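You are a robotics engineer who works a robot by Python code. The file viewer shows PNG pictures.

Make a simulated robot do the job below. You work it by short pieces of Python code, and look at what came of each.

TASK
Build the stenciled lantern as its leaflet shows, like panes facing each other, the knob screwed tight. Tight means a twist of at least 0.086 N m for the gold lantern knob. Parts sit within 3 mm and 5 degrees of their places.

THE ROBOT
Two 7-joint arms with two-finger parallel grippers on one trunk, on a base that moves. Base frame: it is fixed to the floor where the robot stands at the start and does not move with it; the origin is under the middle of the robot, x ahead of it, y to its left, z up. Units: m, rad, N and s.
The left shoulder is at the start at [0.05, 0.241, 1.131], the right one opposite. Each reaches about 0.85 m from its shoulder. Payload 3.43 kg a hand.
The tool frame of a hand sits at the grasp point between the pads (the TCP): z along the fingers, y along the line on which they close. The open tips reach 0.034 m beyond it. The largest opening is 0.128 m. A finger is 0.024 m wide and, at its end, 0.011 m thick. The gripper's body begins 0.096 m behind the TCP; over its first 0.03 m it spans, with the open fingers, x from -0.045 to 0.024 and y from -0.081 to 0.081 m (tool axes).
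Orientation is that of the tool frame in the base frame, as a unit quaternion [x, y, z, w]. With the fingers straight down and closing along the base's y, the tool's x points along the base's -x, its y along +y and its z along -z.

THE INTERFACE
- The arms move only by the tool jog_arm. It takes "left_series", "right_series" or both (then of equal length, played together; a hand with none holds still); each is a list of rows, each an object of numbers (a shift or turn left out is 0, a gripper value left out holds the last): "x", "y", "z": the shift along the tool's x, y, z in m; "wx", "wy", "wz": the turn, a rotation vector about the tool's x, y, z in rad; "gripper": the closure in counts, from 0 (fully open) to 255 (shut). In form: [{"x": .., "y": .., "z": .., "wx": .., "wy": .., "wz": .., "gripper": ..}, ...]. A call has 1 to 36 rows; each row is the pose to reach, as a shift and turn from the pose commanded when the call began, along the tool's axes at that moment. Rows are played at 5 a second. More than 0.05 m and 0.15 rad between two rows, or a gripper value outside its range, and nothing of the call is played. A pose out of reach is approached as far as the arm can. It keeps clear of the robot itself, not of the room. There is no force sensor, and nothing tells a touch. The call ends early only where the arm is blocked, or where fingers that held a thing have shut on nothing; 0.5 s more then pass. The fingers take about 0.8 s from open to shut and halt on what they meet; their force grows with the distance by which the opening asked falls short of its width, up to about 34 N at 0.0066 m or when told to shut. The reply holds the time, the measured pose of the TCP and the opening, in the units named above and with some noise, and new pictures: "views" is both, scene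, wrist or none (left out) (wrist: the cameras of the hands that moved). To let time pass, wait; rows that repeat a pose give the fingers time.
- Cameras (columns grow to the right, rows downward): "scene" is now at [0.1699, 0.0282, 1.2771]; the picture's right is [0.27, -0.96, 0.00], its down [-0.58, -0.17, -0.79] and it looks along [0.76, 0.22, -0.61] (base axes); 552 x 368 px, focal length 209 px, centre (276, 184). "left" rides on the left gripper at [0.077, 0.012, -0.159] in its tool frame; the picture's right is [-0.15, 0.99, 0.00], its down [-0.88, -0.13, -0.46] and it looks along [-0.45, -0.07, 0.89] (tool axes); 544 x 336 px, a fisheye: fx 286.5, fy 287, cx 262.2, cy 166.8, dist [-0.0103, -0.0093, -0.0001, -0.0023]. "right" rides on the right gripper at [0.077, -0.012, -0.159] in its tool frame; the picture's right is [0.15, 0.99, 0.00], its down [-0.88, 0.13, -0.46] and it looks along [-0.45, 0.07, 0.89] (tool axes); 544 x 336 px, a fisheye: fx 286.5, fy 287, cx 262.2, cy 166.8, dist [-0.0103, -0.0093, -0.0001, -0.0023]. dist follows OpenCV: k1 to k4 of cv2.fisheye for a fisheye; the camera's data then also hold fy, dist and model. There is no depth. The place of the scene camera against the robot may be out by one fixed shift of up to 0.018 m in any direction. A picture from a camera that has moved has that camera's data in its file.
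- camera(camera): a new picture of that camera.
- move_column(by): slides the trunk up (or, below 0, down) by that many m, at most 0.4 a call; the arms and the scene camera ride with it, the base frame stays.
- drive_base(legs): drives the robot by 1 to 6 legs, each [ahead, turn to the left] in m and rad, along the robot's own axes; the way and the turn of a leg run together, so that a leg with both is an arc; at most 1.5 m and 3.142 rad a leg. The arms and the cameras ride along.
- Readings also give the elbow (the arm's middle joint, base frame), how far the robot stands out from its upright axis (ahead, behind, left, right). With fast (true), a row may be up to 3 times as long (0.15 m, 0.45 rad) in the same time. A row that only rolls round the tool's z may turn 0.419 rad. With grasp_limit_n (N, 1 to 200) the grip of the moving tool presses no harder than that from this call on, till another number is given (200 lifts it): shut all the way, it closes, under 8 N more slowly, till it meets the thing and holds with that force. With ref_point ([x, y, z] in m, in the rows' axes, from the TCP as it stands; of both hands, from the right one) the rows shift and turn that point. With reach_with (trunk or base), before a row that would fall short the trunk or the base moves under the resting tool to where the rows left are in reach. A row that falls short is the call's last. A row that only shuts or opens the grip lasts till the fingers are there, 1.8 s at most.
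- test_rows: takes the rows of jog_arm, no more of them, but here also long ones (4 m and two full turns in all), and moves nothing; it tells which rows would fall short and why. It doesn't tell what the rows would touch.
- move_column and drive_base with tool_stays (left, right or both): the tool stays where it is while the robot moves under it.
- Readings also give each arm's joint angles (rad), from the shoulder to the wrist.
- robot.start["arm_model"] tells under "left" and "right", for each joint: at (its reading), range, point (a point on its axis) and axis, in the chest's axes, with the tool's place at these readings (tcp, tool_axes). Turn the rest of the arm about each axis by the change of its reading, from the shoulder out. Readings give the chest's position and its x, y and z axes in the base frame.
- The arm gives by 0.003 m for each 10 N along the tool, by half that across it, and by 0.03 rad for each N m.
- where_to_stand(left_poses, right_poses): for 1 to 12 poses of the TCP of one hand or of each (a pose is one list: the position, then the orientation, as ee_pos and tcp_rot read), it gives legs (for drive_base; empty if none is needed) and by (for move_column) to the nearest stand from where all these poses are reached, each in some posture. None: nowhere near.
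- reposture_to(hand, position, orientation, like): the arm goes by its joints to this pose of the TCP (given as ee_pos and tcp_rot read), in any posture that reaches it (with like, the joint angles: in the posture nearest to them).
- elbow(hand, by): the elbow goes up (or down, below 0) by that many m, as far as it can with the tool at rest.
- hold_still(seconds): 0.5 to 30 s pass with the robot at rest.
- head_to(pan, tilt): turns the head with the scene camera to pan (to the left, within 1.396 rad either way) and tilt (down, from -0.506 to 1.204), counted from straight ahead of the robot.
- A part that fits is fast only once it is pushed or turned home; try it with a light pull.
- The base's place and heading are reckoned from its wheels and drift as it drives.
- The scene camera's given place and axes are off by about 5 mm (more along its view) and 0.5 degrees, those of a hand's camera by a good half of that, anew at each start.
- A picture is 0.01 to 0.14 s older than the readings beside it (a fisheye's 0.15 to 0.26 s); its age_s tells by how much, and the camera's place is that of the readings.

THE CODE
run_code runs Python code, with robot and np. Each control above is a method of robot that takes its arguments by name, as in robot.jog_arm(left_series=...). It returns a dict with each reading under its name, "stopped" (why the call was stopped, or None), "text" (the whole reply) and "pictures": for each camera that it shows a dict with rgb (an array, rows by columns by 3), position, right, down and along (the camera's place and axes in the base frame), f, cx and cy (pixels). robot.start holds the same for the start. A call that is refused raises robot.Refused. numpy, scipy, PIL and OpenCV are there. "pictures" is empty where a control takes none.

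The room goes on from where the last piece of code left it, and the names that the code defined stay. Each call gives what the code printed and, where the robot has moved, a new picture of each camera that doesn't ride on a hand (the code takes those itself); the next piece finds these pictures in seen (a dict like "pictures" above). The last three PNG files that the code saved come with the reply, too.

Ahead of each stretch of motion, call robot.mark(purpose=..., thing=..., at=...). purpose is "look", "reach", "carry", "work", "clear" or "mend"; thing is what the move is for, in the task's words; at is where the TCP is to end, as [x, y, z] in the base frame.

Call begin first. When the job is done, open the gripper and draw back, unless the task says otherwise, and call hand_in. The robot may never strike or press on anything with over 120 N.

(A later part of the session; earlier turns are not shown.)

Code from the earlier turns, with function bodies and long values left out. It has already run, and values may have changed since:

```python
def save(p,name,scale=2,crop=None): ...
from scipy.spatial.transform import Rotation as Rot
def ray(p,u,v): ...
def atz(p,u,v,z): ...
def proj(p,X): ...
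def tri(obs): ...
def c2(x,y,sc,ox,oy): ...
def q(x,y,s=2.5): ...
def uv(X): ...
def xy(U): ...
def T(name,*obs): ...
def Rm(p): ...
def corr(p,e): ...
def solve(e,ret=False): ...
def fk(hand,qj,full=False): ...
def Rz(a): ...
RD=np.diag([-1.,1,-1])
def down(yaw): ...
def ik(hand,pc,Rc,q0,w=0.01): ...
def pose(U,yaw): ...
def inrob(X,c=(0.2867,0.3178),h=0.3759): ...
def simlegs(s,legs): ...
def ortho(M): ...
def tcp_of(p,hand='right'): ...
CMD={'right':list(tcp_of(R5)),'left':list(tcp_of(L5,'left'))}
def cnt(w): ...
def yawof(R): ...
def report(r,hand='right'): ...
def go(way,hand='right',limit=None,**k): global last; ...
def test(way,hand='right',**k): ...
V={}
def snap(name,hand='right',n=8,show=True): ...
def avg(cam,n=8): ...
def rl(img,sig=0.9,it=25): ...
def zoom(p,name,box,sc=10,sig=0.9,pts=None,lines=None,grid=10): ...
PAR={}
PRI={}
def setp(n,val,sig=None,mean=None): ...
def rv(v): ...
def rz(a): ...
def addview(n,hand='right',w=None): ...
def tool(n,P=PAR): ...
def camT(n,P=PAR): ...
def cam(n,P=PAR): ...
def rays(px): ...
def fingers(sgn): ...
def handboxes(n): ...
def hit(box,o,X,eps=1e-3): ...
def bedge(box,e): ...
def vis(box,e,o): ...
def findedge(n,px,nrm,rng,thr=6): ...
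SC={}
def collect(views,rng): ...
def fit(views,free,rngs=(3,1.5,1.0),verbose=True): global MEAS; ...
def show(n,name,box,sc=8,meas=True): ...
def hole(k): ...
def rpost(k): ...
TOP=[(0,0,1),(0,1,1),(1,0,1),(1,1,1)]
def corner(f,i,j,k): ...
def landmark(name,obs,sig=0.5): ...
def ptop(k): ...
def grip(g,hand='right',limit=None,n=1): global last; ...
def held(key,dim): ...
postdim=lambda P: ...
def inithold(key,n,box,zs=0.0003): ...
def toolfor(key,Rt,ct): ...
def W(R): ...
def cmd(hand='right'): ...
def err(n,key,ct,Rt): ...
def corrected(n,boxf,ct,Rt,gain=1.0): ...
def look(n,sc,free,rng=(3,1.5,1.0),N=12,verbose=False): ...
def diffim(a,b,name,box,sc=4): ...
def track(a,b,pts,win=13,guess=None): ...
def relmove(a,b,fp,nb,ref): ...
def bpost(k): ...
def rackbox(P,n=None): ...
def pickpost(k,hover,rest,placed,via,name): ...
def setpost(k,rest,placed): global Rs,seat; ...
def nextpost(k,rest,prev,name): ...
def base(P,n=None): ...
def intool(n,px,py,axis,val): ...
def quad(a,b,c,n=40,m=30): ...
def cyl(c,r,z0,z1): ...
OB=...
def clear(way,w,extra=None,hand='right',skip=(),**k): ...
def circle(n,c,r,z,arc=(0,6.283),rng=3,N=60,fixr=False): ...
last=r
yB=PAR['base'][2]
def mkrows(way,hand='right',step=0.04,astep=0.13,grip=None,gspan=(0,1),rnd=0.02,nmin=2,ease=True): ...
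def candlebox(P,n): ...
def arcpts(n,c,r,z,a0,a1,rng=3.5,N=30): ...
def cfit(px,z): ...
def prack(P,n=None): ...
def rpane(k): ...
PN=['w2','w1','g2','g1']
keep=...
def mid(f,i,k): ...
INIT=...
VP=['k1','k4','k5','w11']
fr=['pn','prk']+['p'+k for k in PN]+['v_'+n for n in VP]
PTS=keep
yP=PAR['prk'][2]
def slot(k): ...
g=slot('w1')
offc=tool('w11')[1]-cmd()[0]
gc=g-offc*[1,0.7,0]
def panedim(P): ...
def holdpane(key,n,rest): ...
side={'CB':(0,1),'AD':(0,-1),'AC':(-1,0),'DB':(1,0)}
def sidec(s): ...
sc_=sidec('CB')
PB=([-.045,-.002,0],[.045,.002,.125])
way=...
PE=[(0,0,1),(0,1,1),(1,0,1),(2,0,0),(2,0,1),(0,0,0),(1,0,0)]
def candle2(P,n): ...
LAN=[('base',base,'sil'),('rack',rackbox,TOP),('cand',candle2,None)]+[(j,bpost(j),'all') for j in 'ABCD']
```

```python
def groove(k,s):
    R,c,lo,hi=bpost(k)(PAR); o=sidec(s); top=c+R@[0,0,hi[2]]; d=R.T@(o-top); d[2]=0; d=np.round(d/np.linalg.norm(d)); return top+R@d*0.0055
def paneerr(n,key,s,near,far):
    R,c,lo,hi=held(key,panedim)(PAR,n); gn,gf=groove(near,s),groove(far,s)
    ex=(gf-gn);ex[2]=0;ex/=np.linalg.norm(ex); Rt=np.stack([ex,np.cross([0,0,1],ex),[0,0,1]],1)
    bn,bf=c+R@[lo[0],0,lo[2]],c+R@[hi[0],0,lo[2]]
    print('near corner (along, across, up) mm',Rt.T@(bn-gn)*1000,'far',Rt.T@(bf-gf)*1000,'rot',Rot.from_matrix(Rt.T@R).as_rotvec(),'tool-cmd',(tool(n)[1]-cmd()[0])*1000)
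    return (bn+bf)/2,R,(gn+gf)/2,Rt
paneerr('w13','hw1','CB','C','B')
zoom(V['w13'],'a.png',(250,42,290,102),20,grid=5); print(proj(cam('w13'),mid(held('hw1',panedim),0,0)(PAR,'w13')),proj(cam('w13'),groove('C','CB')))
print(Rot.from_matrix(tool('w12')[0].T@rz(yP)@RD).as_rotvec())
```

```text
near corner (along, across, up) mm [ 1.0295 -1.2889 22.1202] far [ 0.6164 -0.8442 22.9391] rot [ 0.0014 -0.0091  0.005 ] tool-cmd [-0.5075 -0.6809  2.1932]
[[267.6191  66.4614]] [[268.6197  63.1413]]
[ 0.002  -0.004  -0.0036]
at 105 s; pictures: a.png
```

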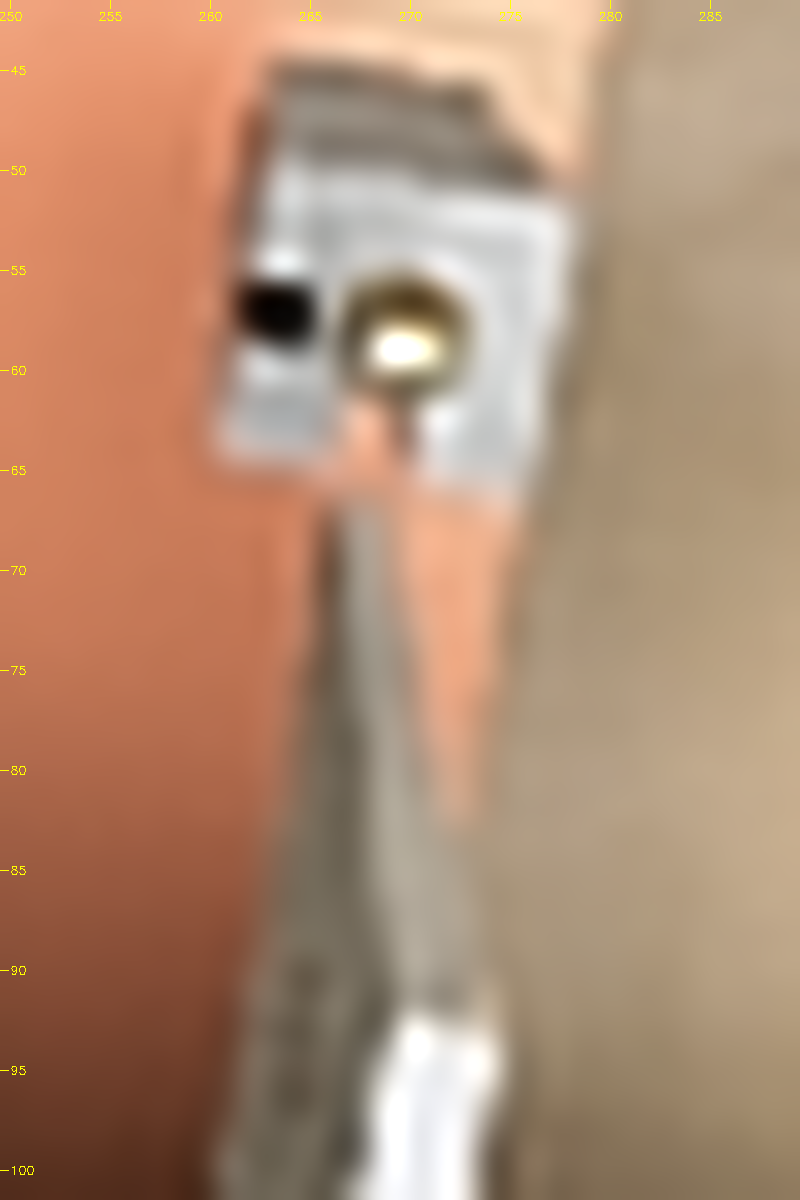

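```python
def panelook(n,key,px,s,near,far,extra=[],N=20):
    PTS.append((n,mid(held(key,panedim),0,0),np.array(px),0.3))
    look(n,LAN+extra+[(key,held(key,panedim),PE)],[key],rng=(3,1.5,1.0),N=N); print(key,PAR[key],'v',PAR['v_'+n])
    return paneerr(n,key,s,near,far)
def panemove(st,h,gain=1.0,rgain=(0.5,0.5,1.0),step=0.008,**k):
    b,R,gm,Rt=st; w=Rt@(Rot.from_matrix(R.T@Rt).as_rotvec()*rgain); dR=rv(w); p,Rc=cmd()
    tg=b+(gm-b)*gain; tg[2]=gm[2]+h; pn=tg+dR@(p-b); Rn=W(dR@Rc); dz=b[2]-tg[2]
    wy=[(pn+[0,0,dz*0.5],Rn),(pn,Rn)] if dz>0.004 else [(pn,Rn)]
    return go(wy,step=step,rnd=0.002,**k)
PTS.append(('w13',mid(held('hw1',panedim),0,0),np.array((267.7,66.1)),0.3)); PRI['hw1'][0][4]=-0.004; PRI['hw1'][1][4]=0.004; PRI['hw1'][1][5]=0.002
fit(['w13'],['v_w13','hw1'],(1.0,),verbose=False); st=paneerr('w13','hw1','CB','C','B')
panemove(st,0.004)
st=panelook('w14','hw1',(267.7,66.1),'CB','C','B')
zoom(V['w14'],'a.png',(250,42,290,102),16,grid=5)
```

```text
near corner (along, across, up) mm [ 0.6334 -1.3283 22.2248] far [ 0.2217 -0.7929 22.805 ] rot [ 0.0013 -0.0064  0.006 ] tool-cmd [-0.5213 -0.683   2.1862]
t 106.4 stop None tcp [ 0.9852 -0.1845  1.0369] ypr [-0.4471 -0.0026  0.0011] w 0.0018 
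   elbow [ 0.7376 -0.347   1.2065] q [1.833, 1.888, -1.606, 1.7, -1.625, 1.789, -2.046] chest [0.3519 0.0333 1.2286]
w14 cam-tcp [ 0.9845 -0.1836  1.0364] [-0.4447 -0.0034  0.0026] cmd [ 0.985  -0.184   1.0366] [-0.4455  0.0032  0.0008]
hw1 [ 0.0003 -0.     -0.0014  0.0015 -0.0052  0.0002] v [ 0.0005 -0.0004  0.0024 -0.0002 -0.0003 -0.0004]
near corner (along, across, up) mm [1.392  1.0112 4.0236] far [0.9805 0.6327 4.703 ] rot [ 0.0021 -0.0075 -0.0042] tool-cmd [ 0.3186 -0.3778  2.5408]
at 106 s; pictures: scene, a.png
```

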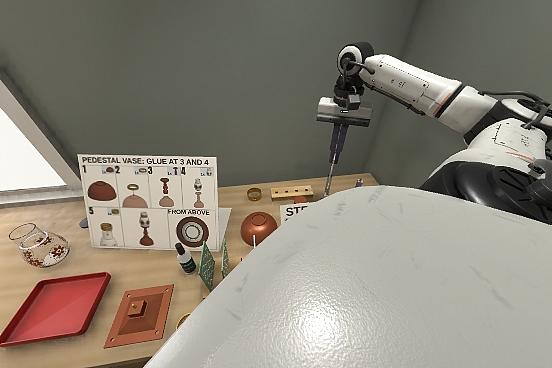

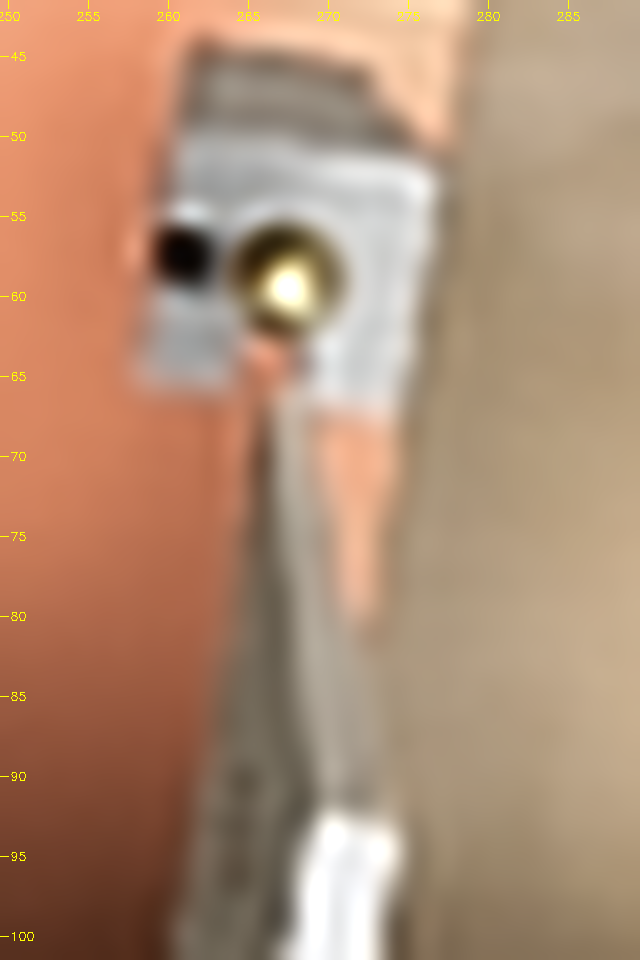

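```python
panemove(st,0.0025,gain=0.5,rgain=(0,0,0.2))
st=panelook('w15','hw1',(267.7,66.1),'CB','C','B')
zoom(V['w15'],'a.png',(250,42,290,102),16,grid=5)
```

```text
t 107.1 stop None tcp [ 0.9848 -0.1842  1.0361] ypr [-0.4451 -0.0045  0.0004] w 0.0018 
   elbow [ 0.7376 -0.347   1.2065] q [1.831, 1.89, -1.609, 1.7, -1.625, 1.785, -2.047] chest [0.3519 0.0334 1.2286]
w15 cam-tcp [ 0.9838 -0.1835  1.0365] [-0.4463 -0.0024  0.0026] cmd [ 0.9843 -0.1841  1.0347] [-0.4447  0.0032  0.0008]
hw1 [ 0.0003 -0.     -0.0014  0.0015 -0.0051  0.0003] v [ 0.0002  0.     -0.0002  0.0004 -0.0014  0.0014]
near corner (along, across, up) mm [0.3482 1.2683 1.0877] far [-0.0632  0.8944  1.7392] rot [ 0.0028 -0.0072 -0.0042] tool-cmd [0.1934 0.3336 1.4643]
at 107 s; pictures: scene, a.png
```

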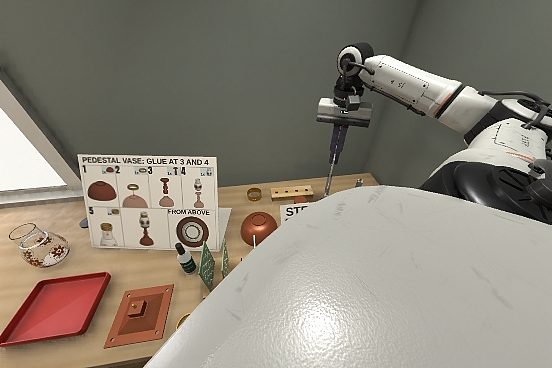

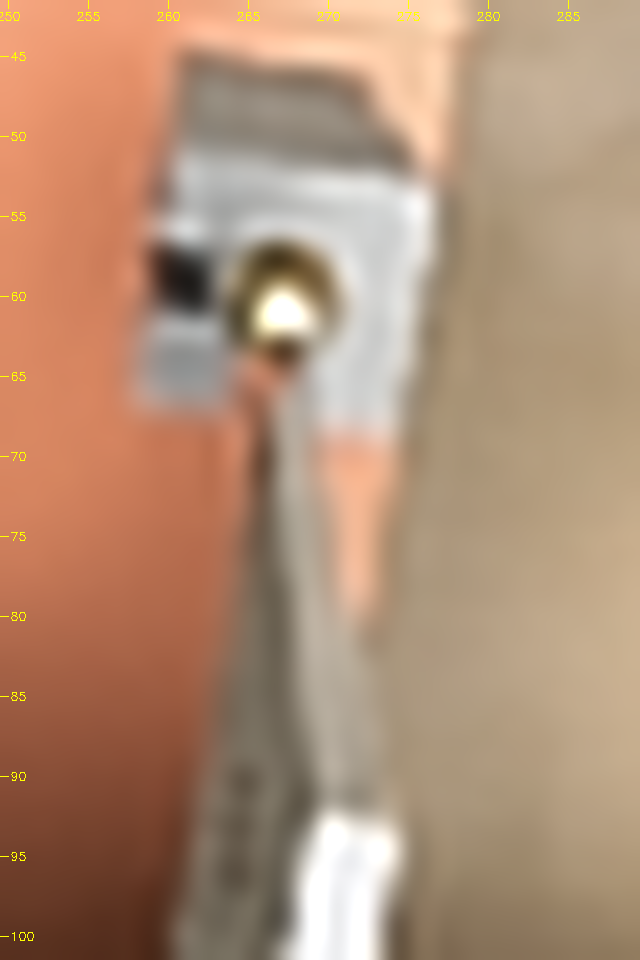

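```python
panemove(st,0.0014,gain=0.8,rgain=(0,0,0.4))
st=panelook('w16','hw1',(267.7,66.1),'CB','C','B')
zoom(V['w16'],'a.png',(250,42,290,102),16,grid=5)
```

```text
t 107.8 stop None tcp [ 0.9839 -0.1857  1.0347] ypr [-0.4451 -0.0045  0.0004] w 0.0018 
   elbow [ 0.7371 -0.3475  1.2079] q [1.829, 1.895, -1.611, 1.705, -1.625, 1.782, -2.047] chest [0.3519 0.0334 1.2286]
w16 cam-tcp [ 0.9839 -0.1835  1.0334] [-0.4441 -0.0017  0.0023] cmd [ 0.9838 -0.1849  1.0347] [-0.443   0.0032  0.0008]
hw1 [ 0.0003 -0.     -0.0014  0.0017 -0.0053  0.0002] v [-0.0004  0.0009  0.0009  0.0011 -0.002  -0.0003]
near corner (along, across, up) mm [-0.6111  0.8606 -0.1584] far [-1.0222  0.5473  0.5001] rot [ 0.0029 -0.0073 -0.0035] tool-cmd [-0.3564  1.1168  0.2433]
at 108 s; pictures: scene, a.png
```

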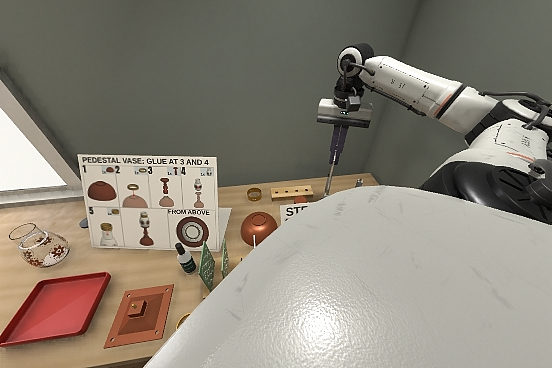

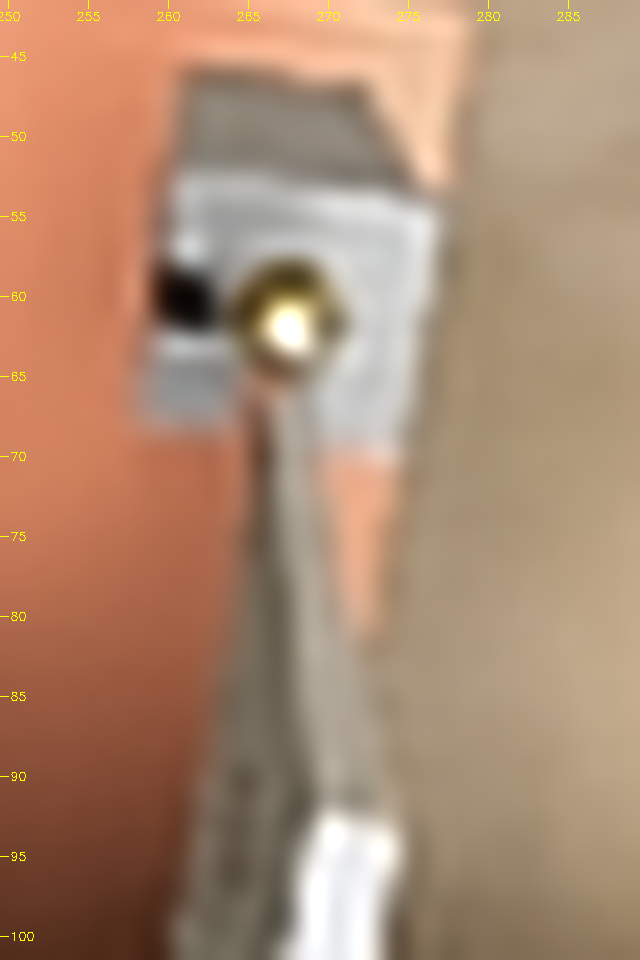

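```python
def panenudge(st,d,yaw=0.0,step=0.008,**k):
    b,R,gm,Rt=st; p,Rc=cmd(); return go([(p+Rt@np.array(d)/1000,W(rz(yaw)@Rc))],step=step,**k)
panenudge(st,[0.4,-0.65,0.6],0.001)
st=panelook('w17','hw1',(267.7,66.1),'CB','C','B')
zoom(V['w17'],'a.png',(250,42,290,102),16,grid=5)
```

```text
t 108.5 stop None tcp [ 0.9838 -0.185   1.0345] ypr [-0.4471 -0.0026  0.0011] w 0.0018 
   elbow [ 0.7371 -0.3475  1.2079] q [1.829, 1.894, -1.607, 1.705, -1.625, 1.784, -2.047] chest [0.3519 0.0334 1.2286]
w17 cam-tcp [ 0.9828 -0.1842  1.0349] [-0.4451 -0.003   0.0036] cmd [ 0.9839 -0.1856  1.0353] [-0.442   0.0032  0.0008]
hw1 [ 0.0003 -0.     -0.0014  0.002  -0.0051  0.0003] v [ 0.     -0.0003  0.0009 -0.0004 -0.0009  0.0006]
near corner (along, across, up) mm [-0.2388 -0.3442  0.5079] far [-0.65   -0.6867  1.1624] rot [ 0.0025 -0.0072 -0.0038] tool-cmd [-0.6124  0.6669  0.2906]
at 109 s; pictures: scene, a.png
```

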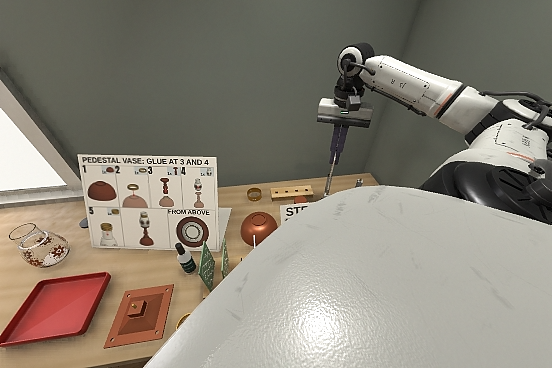

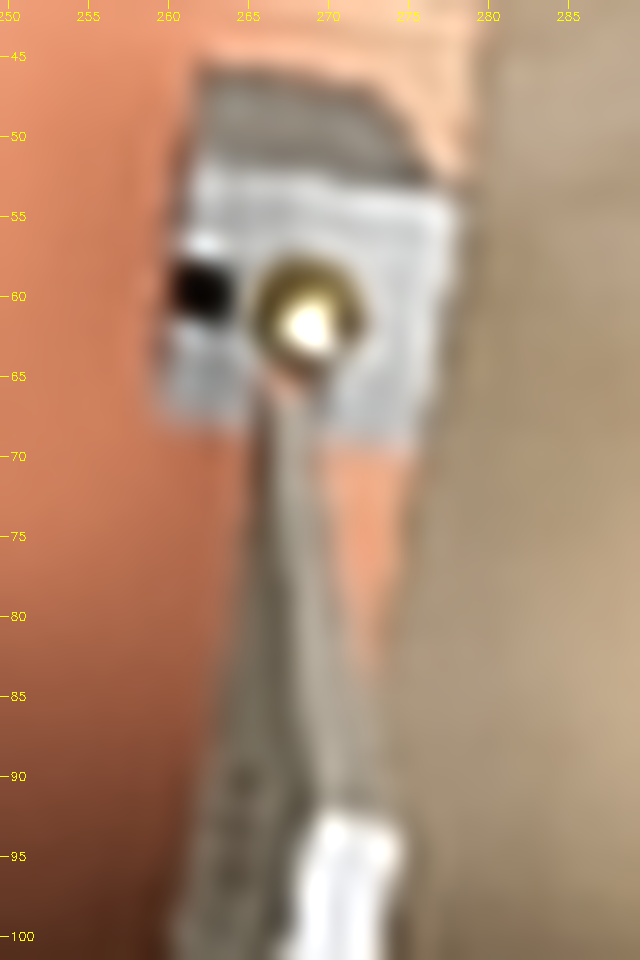

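```python
panenudge(st,[0.2,0.0,-6],0.002,step=0.002)
st=panelook('w18','hw1',(267.7,66.1),'CB','C','B')
show('w18','a.png',(150,0,330,150),6); print(track('w17','w18',[(271,93)]))
```

```text
t 110.1 stop None tcp [ 0.9829 -0.1849  1.035 ] ypr [-0.4351  0.0019  0.0007] w 0.0018 
   elbow [ 0.7391 -0.3473  1.2109] q [1.822, 1.89, -1.609, 1.698, -1.62, 1.78, -2.059] chest [0.3506 0.0342 1.2294]
w18 cam-tcp [ 0.9834 -0.1849  1.0328] [-0.437   0.0026  0.0007] cmd [ 0.9841 -0.1857  1.0293] [-0.44    0.0032  0.0008]
hw1 [ 0.0003  0.     -0.0014  0.0027 -0.005   0.0008] v [-0.0002  0.0002  0.0005  0.0014 -0.0021  0.0012]
near corner (along, across, up) mm [-1.1444 -1.0821 -0.5018] far [-1.5542 -0.6803 -0.1697] rot [-0.0011 -0.0036  0.0045] tool-cmd [-1.1727  0.9982  5.1177]
[[0.0051 0.043 ]]
at 110 s; pictures: scene, a.png
```

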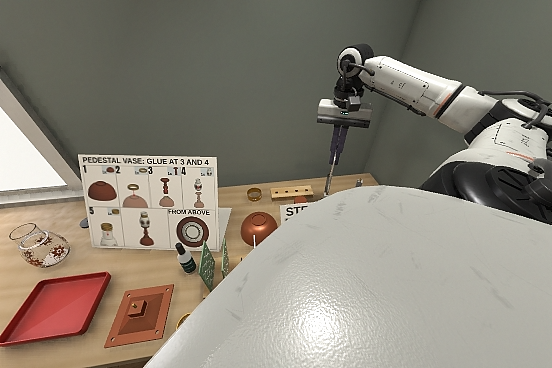

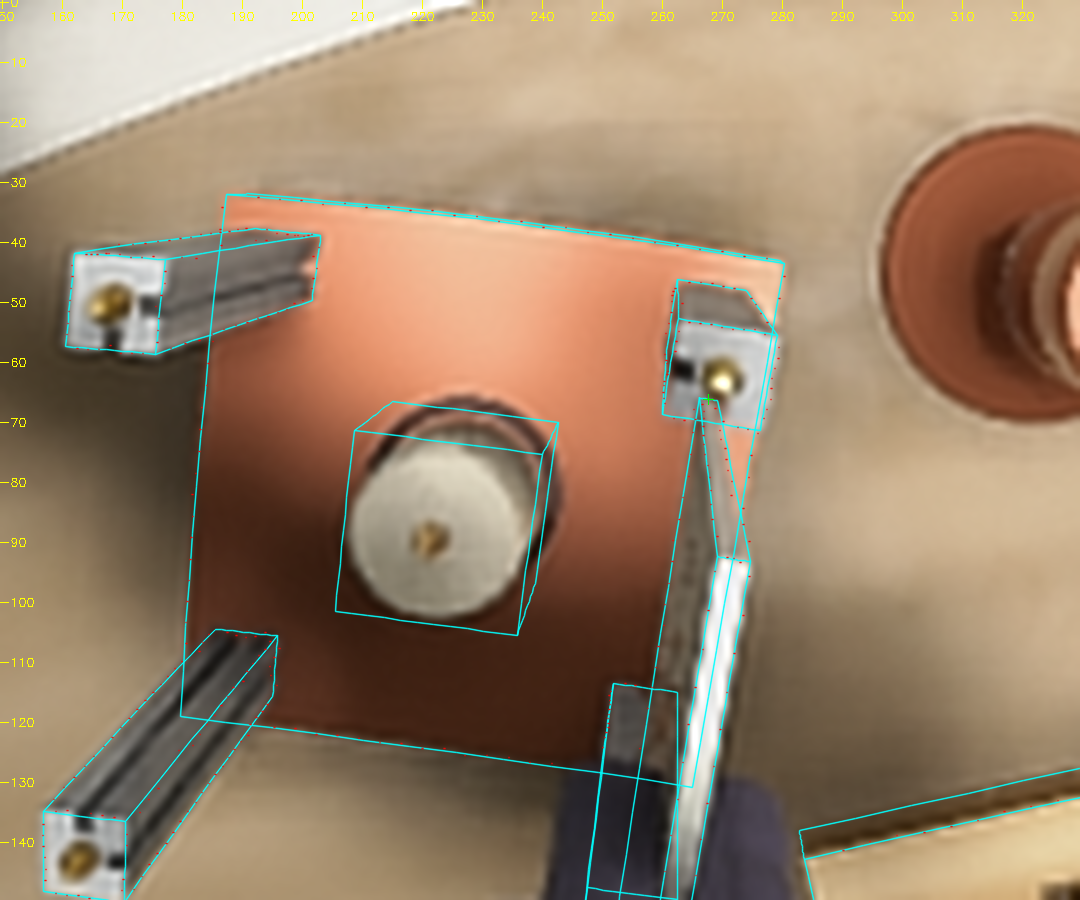

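```python
def creep(st,d,yaw=0.0,n=2,tail=1):
    """small slow shift (mm, along/across/up), ending at rest so that the picture shows the final pose"""
    global last
    b,R,gm,Rt=st; p0,R0_=CMD['right']; D=R0_.T@W(Rt)@np.array(d)/1000
    fs=list(np.sin(np.linspace(0,np.pi/2,n+1)[1:]))+[1.0]*tail
    rows=[dict(x=float(D[0]*f),y=float(D[1]*f),z=float(D[2]*f),wz=float(-yaw*f)) for f in fs]
    r=robot.jog_arm(right_series=rows); last=r; CMD['right']=[p0+R0_@D,R0_@rv([0,0,-yaw])]; report(r); return r
creep(st,[0.9,0.6,6.3],n=3)
st=panelook('w19','hw1',(267.7,66.1),'CB','C','B',N=12)
```

```text
t 110.9 stop None tcp [ 0.9837 -0.1853  1.035 ] ypr [-0.4351  0.0056  0.0022] w 0.0018 
   elbow [ 0.7373 -0.3451  1.2081] q [1.819, 1.888, -1.602, 1.691, -1.618, 1.785, -2.063] chest [0.3512 0.0328 1.2277]
w19 cam-tcp [ 0.9835 -0.1852  1.0358] [-0.4358  0.0062  0.0024] cmd [ 0.9851 -0.1856  1.0356] [-0.44    0.0032  0.0008]
hw1 [ 0.0002  0.     -0.0014  0.0025 -0.0048  0.0007] v [ 0.001   0.0001 -0.0003  0.0006 -0.002  -0.0007]
near corner (along, across, up) mm [ 0.0971 -0.7852  0.3333] far [-0.3119 -0.4255  0.3171] rot [-0.0016  0.0003  0.004 ] tool-cmd [-0.5798  0.4477 -0.5216]
at 111 s; pictures: scene
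```

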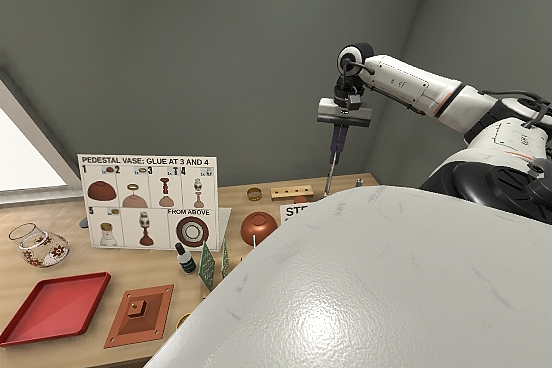

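```python
creep(st,[0,0.5,0.0])
st=panelook('w1a','hw1',(267.7,66.1),'CB','C','B',N=12)
zoom(V['w1a'],'a.png',(250,42,290,102),12,grid=5)
```

```text
t 111.6 stop None tcp [ 0.9838 -0.1854  1.035 ] ypr [-0.4351  0.0045 -0.0004] w 0.0018 
   elbow [ 0.7373 -0.3451  1.2081] q [1.82, 1.888, -1.602, 1.691, -1.618, 1.785, -2.061] chest [0.3512 0.0328 1.2278]
w1a cam-tcp [ 0.9835 -0.1853  1.0358] [-0.436   0.0058  0.0024] cmd [ 0.9854 -0.1851  1.0356] [-0.44    0.0032  0.0008]
hw1 [ 0.0002 -0.     -0.0014  0.0021 -0.0052  0.0002] v [ 0.0006 -0.      0.0004  0.0016 -0.0015  0.    ]
near corner (along, across, up) mm [-0.1379 -1.0234  1.0367] far [-0.5472 -0.5867  1.0199] rot [-0.0004  0.0003  0.0049] tool-cmd [-1.1357 -0.2257  0.1906]
at 112 s; pictures: scene, a.png
```

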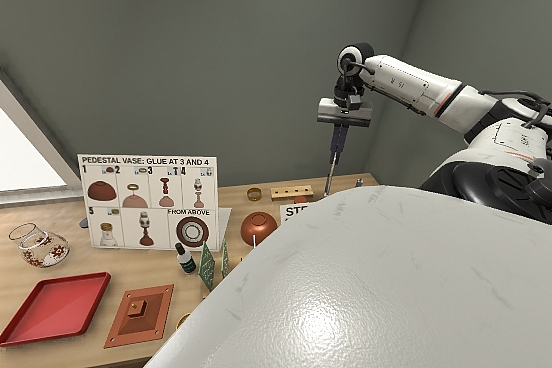

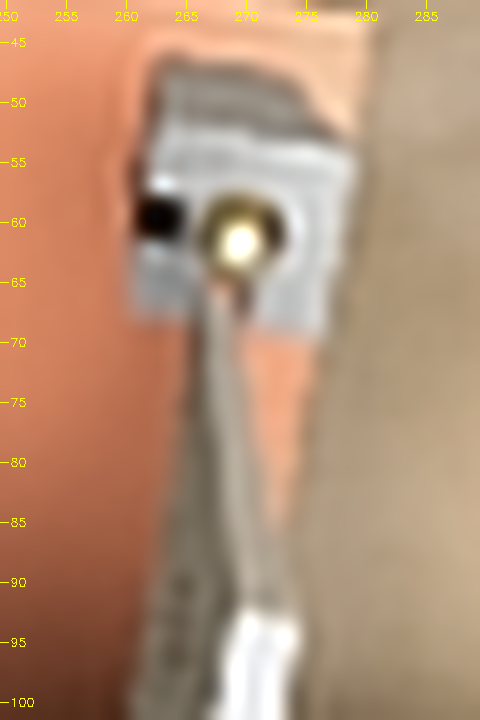

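```python
creep(st,[0.1,0.7,-0.3])
st=panelook('w1b','hw1',(267.7,66.1),'CB','C','B',N=12)
zoom(V['w1b'],'a.png',(250,42,290,102),12,grid=5)
```

```text
t 112.3 stop None tcp [ 0.9857 -0.1863  1.0358] ypr [-0.4371  0.0056  0.0022] w 0.0018 
   elbow [ 0.7392 -0.3443  1.2119] q [1.819, 1.883, -1.602, 1.686, -1.618, 1.784, -2.063] chest [0.3512 0.0328 1.2278]
w1b cam-tcp [ 0.9862 -0.1842  1.0354] [-0.4365  0.006   0.0048] cmd [ 0.9857 -0.1845  1.0353] [-0.44    0.0032  0.0008]
hw1 [ 0.0003 -0.     -0.0014  0.0016 -0.005   0.0006] v [-0.0013  0.0008  0.0001 -0.0002 -0.001   0.0004]
near corner (along, across, up) mm [-0.2999  0.1407  1.0439] far [-0.7091  0.5308  0.9204] rot [0.0004 0.0015 0.0044] tool-cmd [-1.0685  0.1219  0.4336]
at 112 s; pictures: scene, a.png
```

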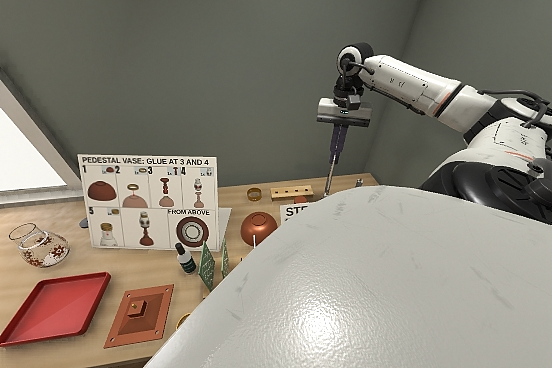

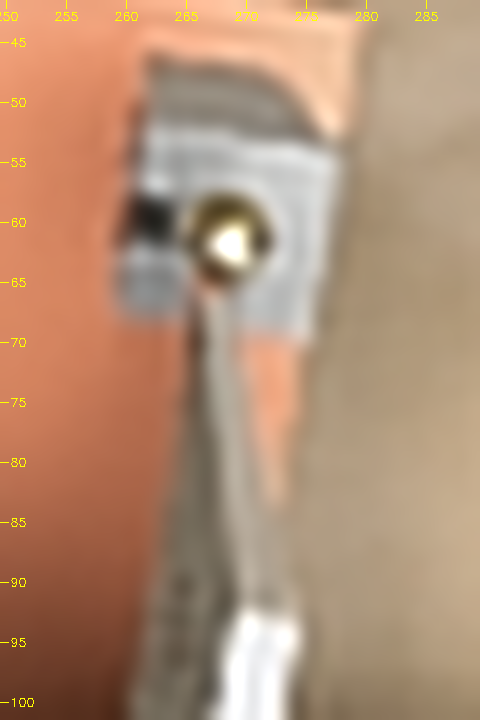

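```python
creep(st,[0.1,0.0,-3.2],n=3)
st=panelook('w1c','hw1',(267.7,66.1),'CB','C','B',N=12)
zoom(V['w1c'],'a.png',(250,42,290,102),12,grid=5)
```

```text
t 113.4 stop None tcp [ 0.9859 -0.1856  1.0311] ypr [-0.4371  0.0037  0.0015] w 0.0018 
   elbow [ 0.7414 -0.3496  1.2094] q [1.813, 1.885, -1.611, 1.686, -1.618, 1.772, -2.063] chest [0.3512 0.0328 1.2278]
w1c cam-tcp [ 0.9861 -0.1844  1.0316] [-0.4347  0.0064  0.0023] cmd [ 0.9858 -0.1846  1.0321] [-0.44    0.0032  0.0008]
hw1 [ 0.0002 -0.     -0.0014  0.0019 -0.0048  0.0005] v [ 0.0004  0.0003  0.0003  0.0009 -0.0016 -0.0014]
near corner (along, across, up) mm [ 1.4785  0.3625 -3.0308] far [ 1.0693  0.756  -3.108 ] rot [-0.001   0.001   0.0044] tool-cmd [ 0.5099 -0.1695 -0.4228]
at 113 s; pictures: scene, a.png
```

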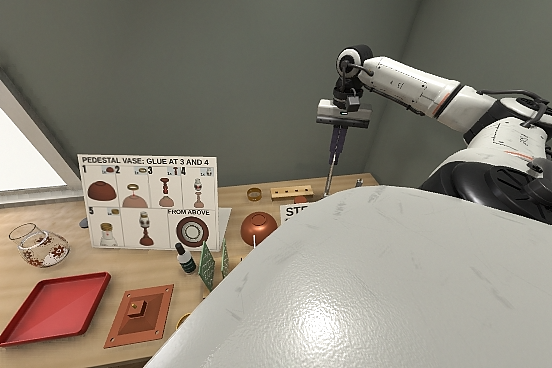

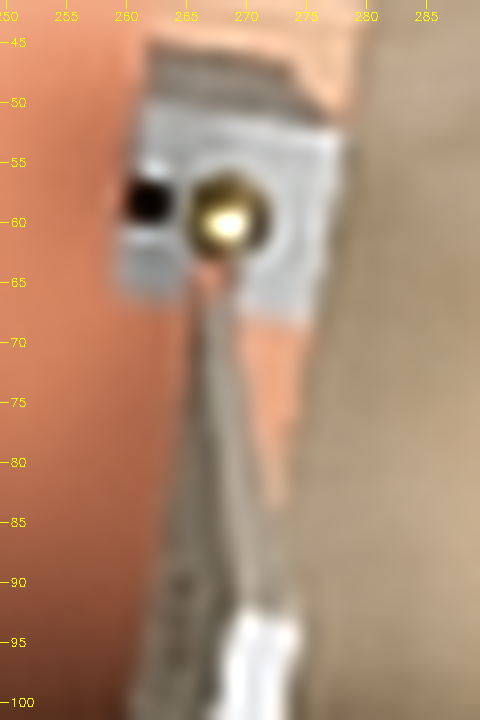

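```python
def slide(st,h,step=0.018,lat=1.0,**k):
    b,R,gm,Rt=st; p,Rc=cmd(); d=(gm-b)*lat; d[2]=gm[2]+h-b[2]
    return go([(p+d*[1,1,0.4],W(Rc)),(p+d,W(Rc))],step=step,rnd=0.004,**k)
slide(st,-0.07)
def panelook2(n,key,s,near,far,extra=[],N=12):
    look(n,LAN+extra+[(key,held(key,panedim),[(0,0,1),(0,1,1),(1,0,1),(0,0,0)])],[],rng=(3,1.5,1.0),N=N); print('v',PAR['v_'+n])
    return paneerr(n,key,s,near,far)
st=panelook2('w1d','hw1','CB','C','B'); show('w1d','a.png',(100,0,380,260),4)
```

```text
t 114.8 stop None tcp [ 0.9859 -0.1851  0.9654] ypr [-0.4371  0.0037  0.0015] w 0.0018 
   elbow [ 0.7338 -0.3501  1.2115] q [1.731, 1.902, -1.759, 1.696, -1.621, 1.543, -2.063] chest [0.3512 0.0328 1.2278]
w1d cam-tcp [ 0.984  -0.185   0.9644] [-0.4354  0.0081  0.0029] cmd [ 0.9844 -0.1845  0.9651] [-0.44    0.0032  0.0008]
v [-0.0006  0.0002  0.0024  0.0005 -0.0017 -0.0012]
near corner (along, across, up) mm [ -0.4544  -0.5775 -67.2633] far [ -0.8636  -0.2249 -67.4756] rot [-0.0016  0.0025  0.004 ] tool-cmd [-0.0562 -0.2672  2.207 ]
at 115 s; pictures: scene, a.png
```

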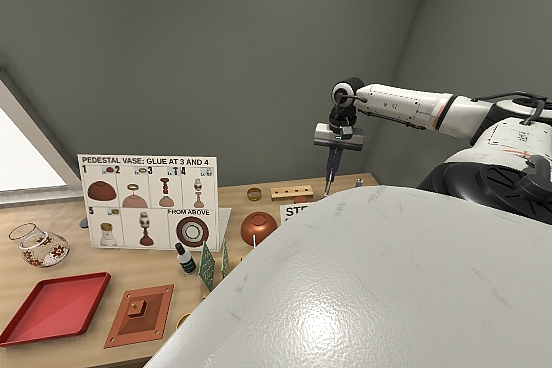

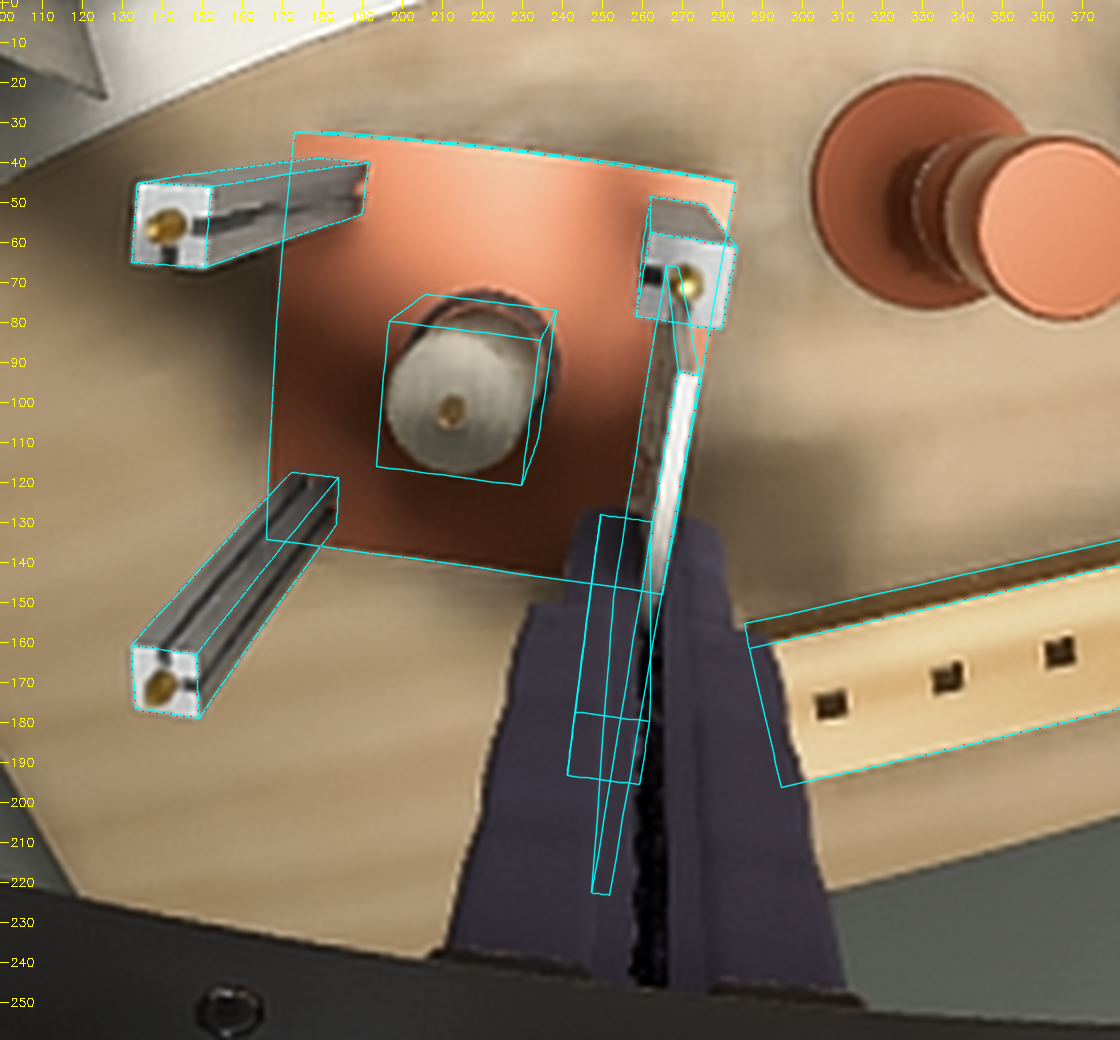

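```python
def finish(st,key,lat=0.6):
    b,R,gm,Rt=st; p,Rc=cmd(); d=(gm-b)*lat; d[2]=PAR['bdim'][0]+PAR[key][2]+PAR['pH'][0]-0.0008-p[2]
    go([(p+d*[1,1,0.4],W(Rc)),(p+d+[0,0,0.008],W(Rc)),(p+d,W(Rc),0.008)],step=0.022,rnd=0.004)
finish(st,'hw1')
st=panelook2('w1e','hw1','CB','C','B')
assert st[0][2]<PAR['bdim'][0]+0.002
p0,Rc=cmd(); robot.mark(purpose='clear',thing='first white pane',at=list(xy(p0+[0,0,0.08])))
grip(cnt(0.022))
for s in side: setp('s'+s,[0,0,0,0],[.001,.0004,.003,.005])
def bpane(s):
    def f(P,n=None):
        R,c,_,_=base(P,n); e=P['s'+s]; R2=R@rz((0 if side[s][1] else -np.pi/2)+e[3]); lo,hi=panedim(P)
        return R2,c+R@np.array([*side[s],0])*P['bdim'][2]+R2@[e[0],e[1],P['pH'][0]+e[2]],lo,hi
    return f
PT=[(0,0,1),(0,1,1)]
look('w1f',LAN+[('CB',bpane('CB'),PT)],['sCB','bA','bB','bC','bD'],verbose=True); zoom(V['w1f'],'a.png',(60,0,380,260),4,grid=20)
```

```text
t 116.2 stop None tcp [ 0.9855 -0.1853  0.9059] ypr [-0.4371  0.003   0.0033] w 0.0018 
   elbow [ 0.7402 -0.3463  1.2112] q [1.689, 1.874, -1.92, 1.66, -1.621, 1.34, -2.065] chest [0.3514 0.0341 1.2274]
w1e cam-tcp [ 0.9849 -0.1839  0.9057] [-0.4353  0.0032  0.0045] cmd [ 0.9849 -0.1845  0.9052] [-0.44    0.0032  0.0008]
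v [-0.0002  0.0004  0.0004 -0.002   0.0006 -0.0004]
near corner (along, across, up) mm [   0.2174    0.2449 -128.5663] far [  -0.1919    0.679  -128.5328] rot [-0.0012 -0.0003  0.0049] tool-cmd [0.1276 0.2802 0.9449]
t 117.0 stop None tcp [ 0.9853 -0.1865  0.9051] ypr [-0.4371  0.0022  0.0052] w 0.0217 
   elbow [ 0.7402 -0.3463  1.2112] q [1.689, 1.874, -1.922, 1.66, -1.623, 1.337, -2.065] chest [0.3516 0.0339 1.2273]
w1f cam-tcp [ 0.9856 -0.185   0.9064] [-0.4352  0.0036  0.0054] cmd [ 0.9849 -0.1845  0.9052] [-0.44    0.0032  0.0008]
edges 38 pts 517 med|r| 0.143
  v_w1f [-0.0002  0.0002 -0.0012  0.0013 -0.0012  0.0002] +- [0.0002 0.0002 0.0002 0.0009 0.001  0.0007]
  sCB [ 0.      0.     -0.0001  0.0021] +- [0.001  0.0002 0.0026 0.0029]
  bA [-0.      0.0001 -0.0008 -0.     -0.0059] +- [0.0001 0.0002 0.0013 0.0014 0.007 ]
  bB [-0.      0.0001 -0.0023  0.0005  0.0215] +- [0.0002 0.0002 0.0018 0.0029 0.0107]
  bC [ 0.0001 -0.0001 -0.0014  0.001   0.0107] +- [0.0001 0.0001 0.0013 0.0015 0.0064]
  bD [ 0.     -0.0003 -0.      0.0002 -0.0021] +- [0.0002 0.0002 0.0022 0.0026 0.0099]
at 117 s; pictures: scene, a.png
```

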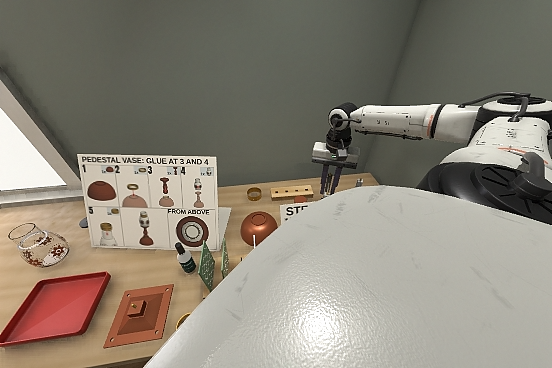

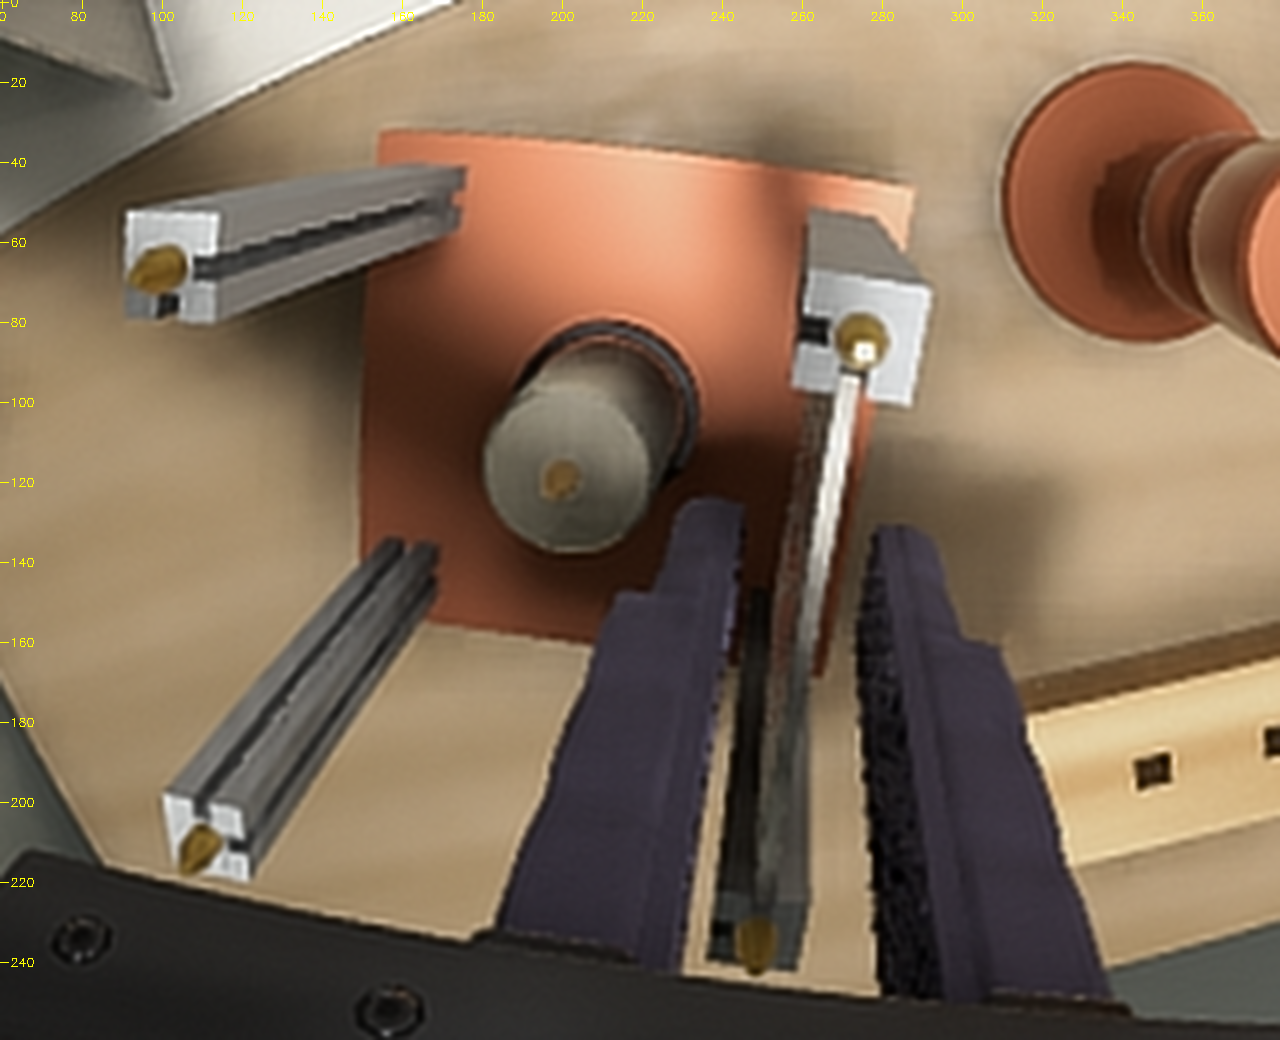

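```python
OB.pop('w1'); OB['CB']=quad(groove('C','CB'),groove('B','CB'),groove('C','CB')-[0,0,.128],15,20)
print('leaflet edge at v=0.009:',[ (lambda o,d:o+d*(0.009-o[1])/d[1])(*ray(cam('w11'),*px)) for px in [(170,0),(100,98)]])
g=slot('w2')+[0,0.0025,0]; Rg=W(rz(yP)@rv([-0.02,0,0])@RD); print(g)
p0,Rc=cmd()
way=[(p0+[0,0,0.075],W(Rc)),([0.93,-0.02,1.01],-0.25),([0.87,0.10,1.01],-0.08),(g+[0.005,0.012,0.10],Rg),(g+[0,0.0,0.055],Rg)]
clear(way+[(g,Rg)],0.026,skip=('w2',)); test(way)
robot.mark(purpose='reach',thing='second white pane',at=list(xy(g)))
go(way,grip=cnt(0.028),gspan=(0.4,0.8))
look('w21',[('prack',prack,'sil')]+[(k,rpane(k),'all' if k[0]=='w' else 'sil') for k in ['w2','g2','g1']],['pw2']); print(PAR['pw2'],PAR['v_w21'],tool('w21')[1])
show('w21','a.png',(0,0,460,300),3)
```

```text
leaflet edge at v=0.009: [array([0.689 , 0.009 , 0.8018]), array([0.7635, 0.009 , 0.9381])]
[0.7923 0.0845 0.886 ]
clearance {'posts': (0.029, [0.985, -0.184, 0.924]), 'CB': (0.013, [0.985, -0.184, 0.937]), 'leaf': (0.011, [0.792, 0.084, 0.886]), 'g2': (0.042, [0.792, 0.084, 0.887])}
15 every row is in reach
t 120.3 stop None tcp [0.7931 0.0833 0.9403] ypr [-0.0259 -0.0008 -0.0184] w 0.0277 
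   elbow [ 0.8536 -0.1986  1.2296] q [1.606, 1.271, -1.812, 2.271, -1.693, 1.428, -1.265] chest [0.3513 0.0324 1.2287]
w21 cam-tcp [0.7924 0.0845 0.9423] [-0.0248  0.0004 -0.0223] cmd [0.7923 0.0845 0.941 ] [-0.0274  0.0005 -0.02  ]
[ 0.7925  0.0765 -0.0225  0.0518] [-0.0004  0.0013 -0.      0.0011 -0.0005  0.0024] [0.7923 0.0852 0.9413]
at 120 s; pictures: scene, a.png
```

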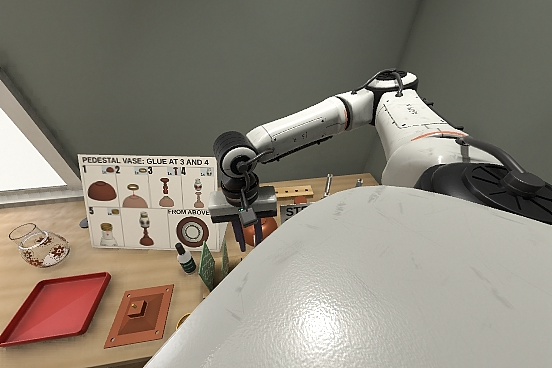

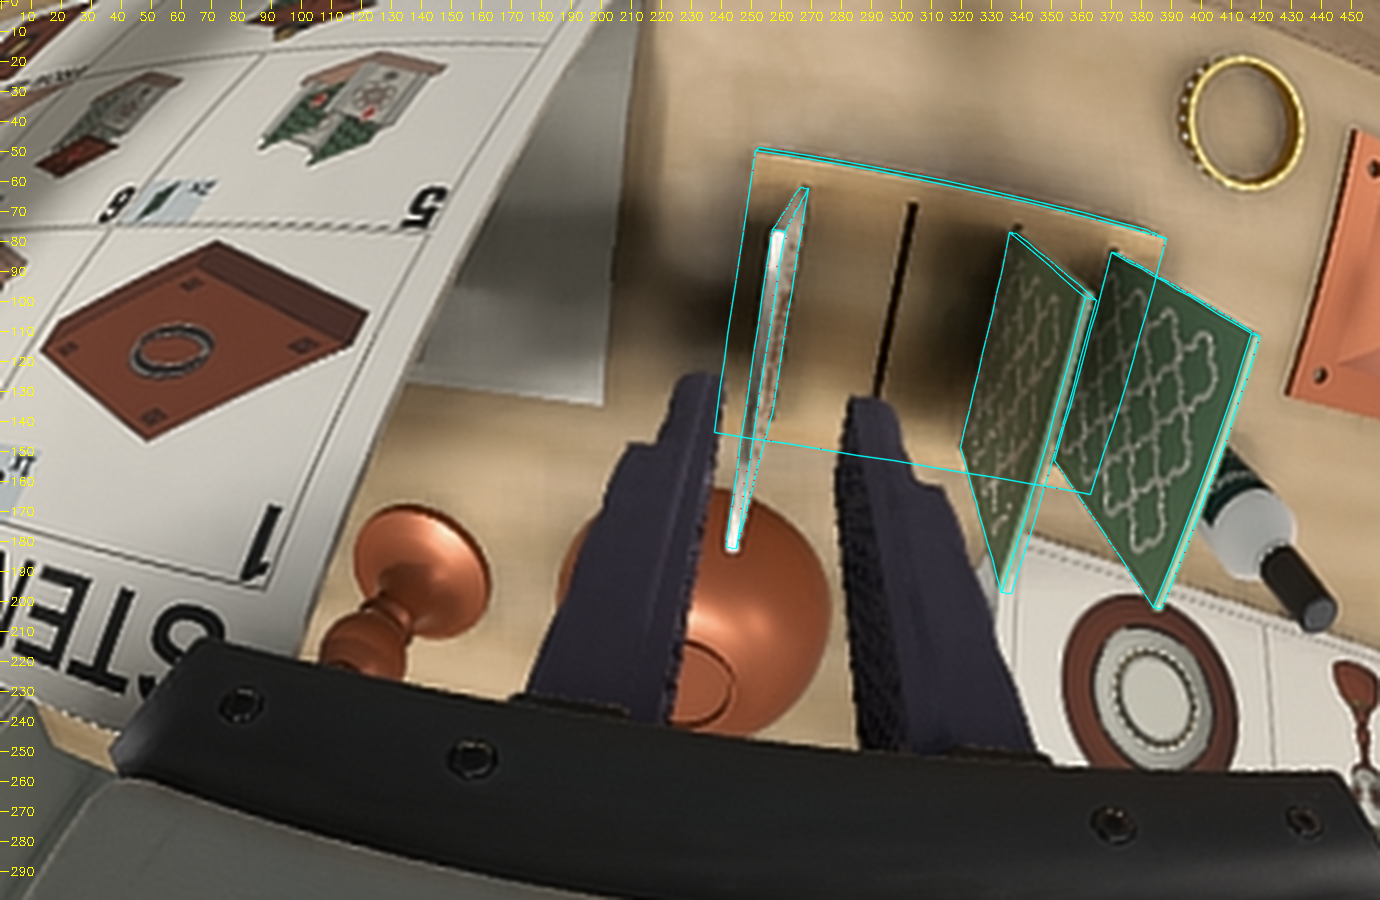

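```python
o1,d1=ray(cam('w11'),170,0);_,d2=ray(cam('w11'),100,98); N_=np.cross(d1,d2); vs=[]
for px in [(202,0),(140,115),(100,212)]:
    o,d=ray(cam('w21'),*px); X=o+d*((o1-o)@N_)/(d@N_); print(X); vs.append(X[1])
assert max(vs[1:])<0.015
gc=g.copy()
go([(gc,Rg)],step=0.022,ease=False); grip(255)
holdpane('hw2','w22',['g2','g1']); show('w22','b.png',(0,0,460,300),2.5)
PRI['hw2'][0][4]=Rot.from_matrix(tool('w22')[0].T@rz(yP)@RD).as_rotvec()[1]; PRI['hw2'][1][4]=0.004; PRI['hw2'][1][5]=0.002
sc_=sidec('AD')
way=[(gc+[0,0.0008,0.035],Rg,0.02),(gc+[0.0,0.012,0.10],yP),([0.90,0.085,1.06],-0.15),([0.935,-0.15,1.08],-0.4),(sc_+[0,0,0.16],yB),(sc_+[0,0,0.136],yB,0.015)]
clear(way,0.003,extra=PB,skip=('w2',)); test(way)
```

```text
[0.6861 0.005  0.7865]
[0.764  0.0163 0.9571]
[0.7928 0.0155 1.0079]
Traceback (most recent call last):
  File "code77", line 5, in <module>
    assert max(vs[1:])<0.015
           ^^^^^^^^^^^^^^^^^
AssertionError
at 120 s; pictures: none, as the robot has not moved
```

```python
Nl=np.array([0.2574,0,-0.1565]); Nl/=np.linalg.norm(Nl); Bl=np.array([0.6565,0.0116,0.762])
for n,pxs in (('k2',[(286,35),(150,73),(63,104),(20,125),(0,134)]),('w21',[(200,0),(140,115),(100,212)]),('w11',[(166,0),(100,96)]),('k1',[(0,16),(60,0)])):
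    for px in pxs:
        o,d=ray(cam(n),*px); print(n,o+d*((Bl-o)@Nl)/(d@Nl))
```

```text
k2 [0.6582 0.011  0.7648]
k2 [0.7295 0.0124 0.8821]
k2 [0.7524 0.0109 0.9197]
k2 [0.7624 0.0107 0.9361]
k2 [0.7669 0.01   0.9435]
w21 [0.6889 0.01   0.8152]
w21 [0.7681 0.011  0.9455]
w21 [0.8006 0.009  0.999 ]
w11 [0.6905 0.0102 0.8179]
w11 [0.7626 0.0081 0.9365]
k1 [0.7856 0.0086 0.9744]
k1 [0.7681 0.01   0.9455]
at 120 s; pictures: none, as the robot has not moved
```

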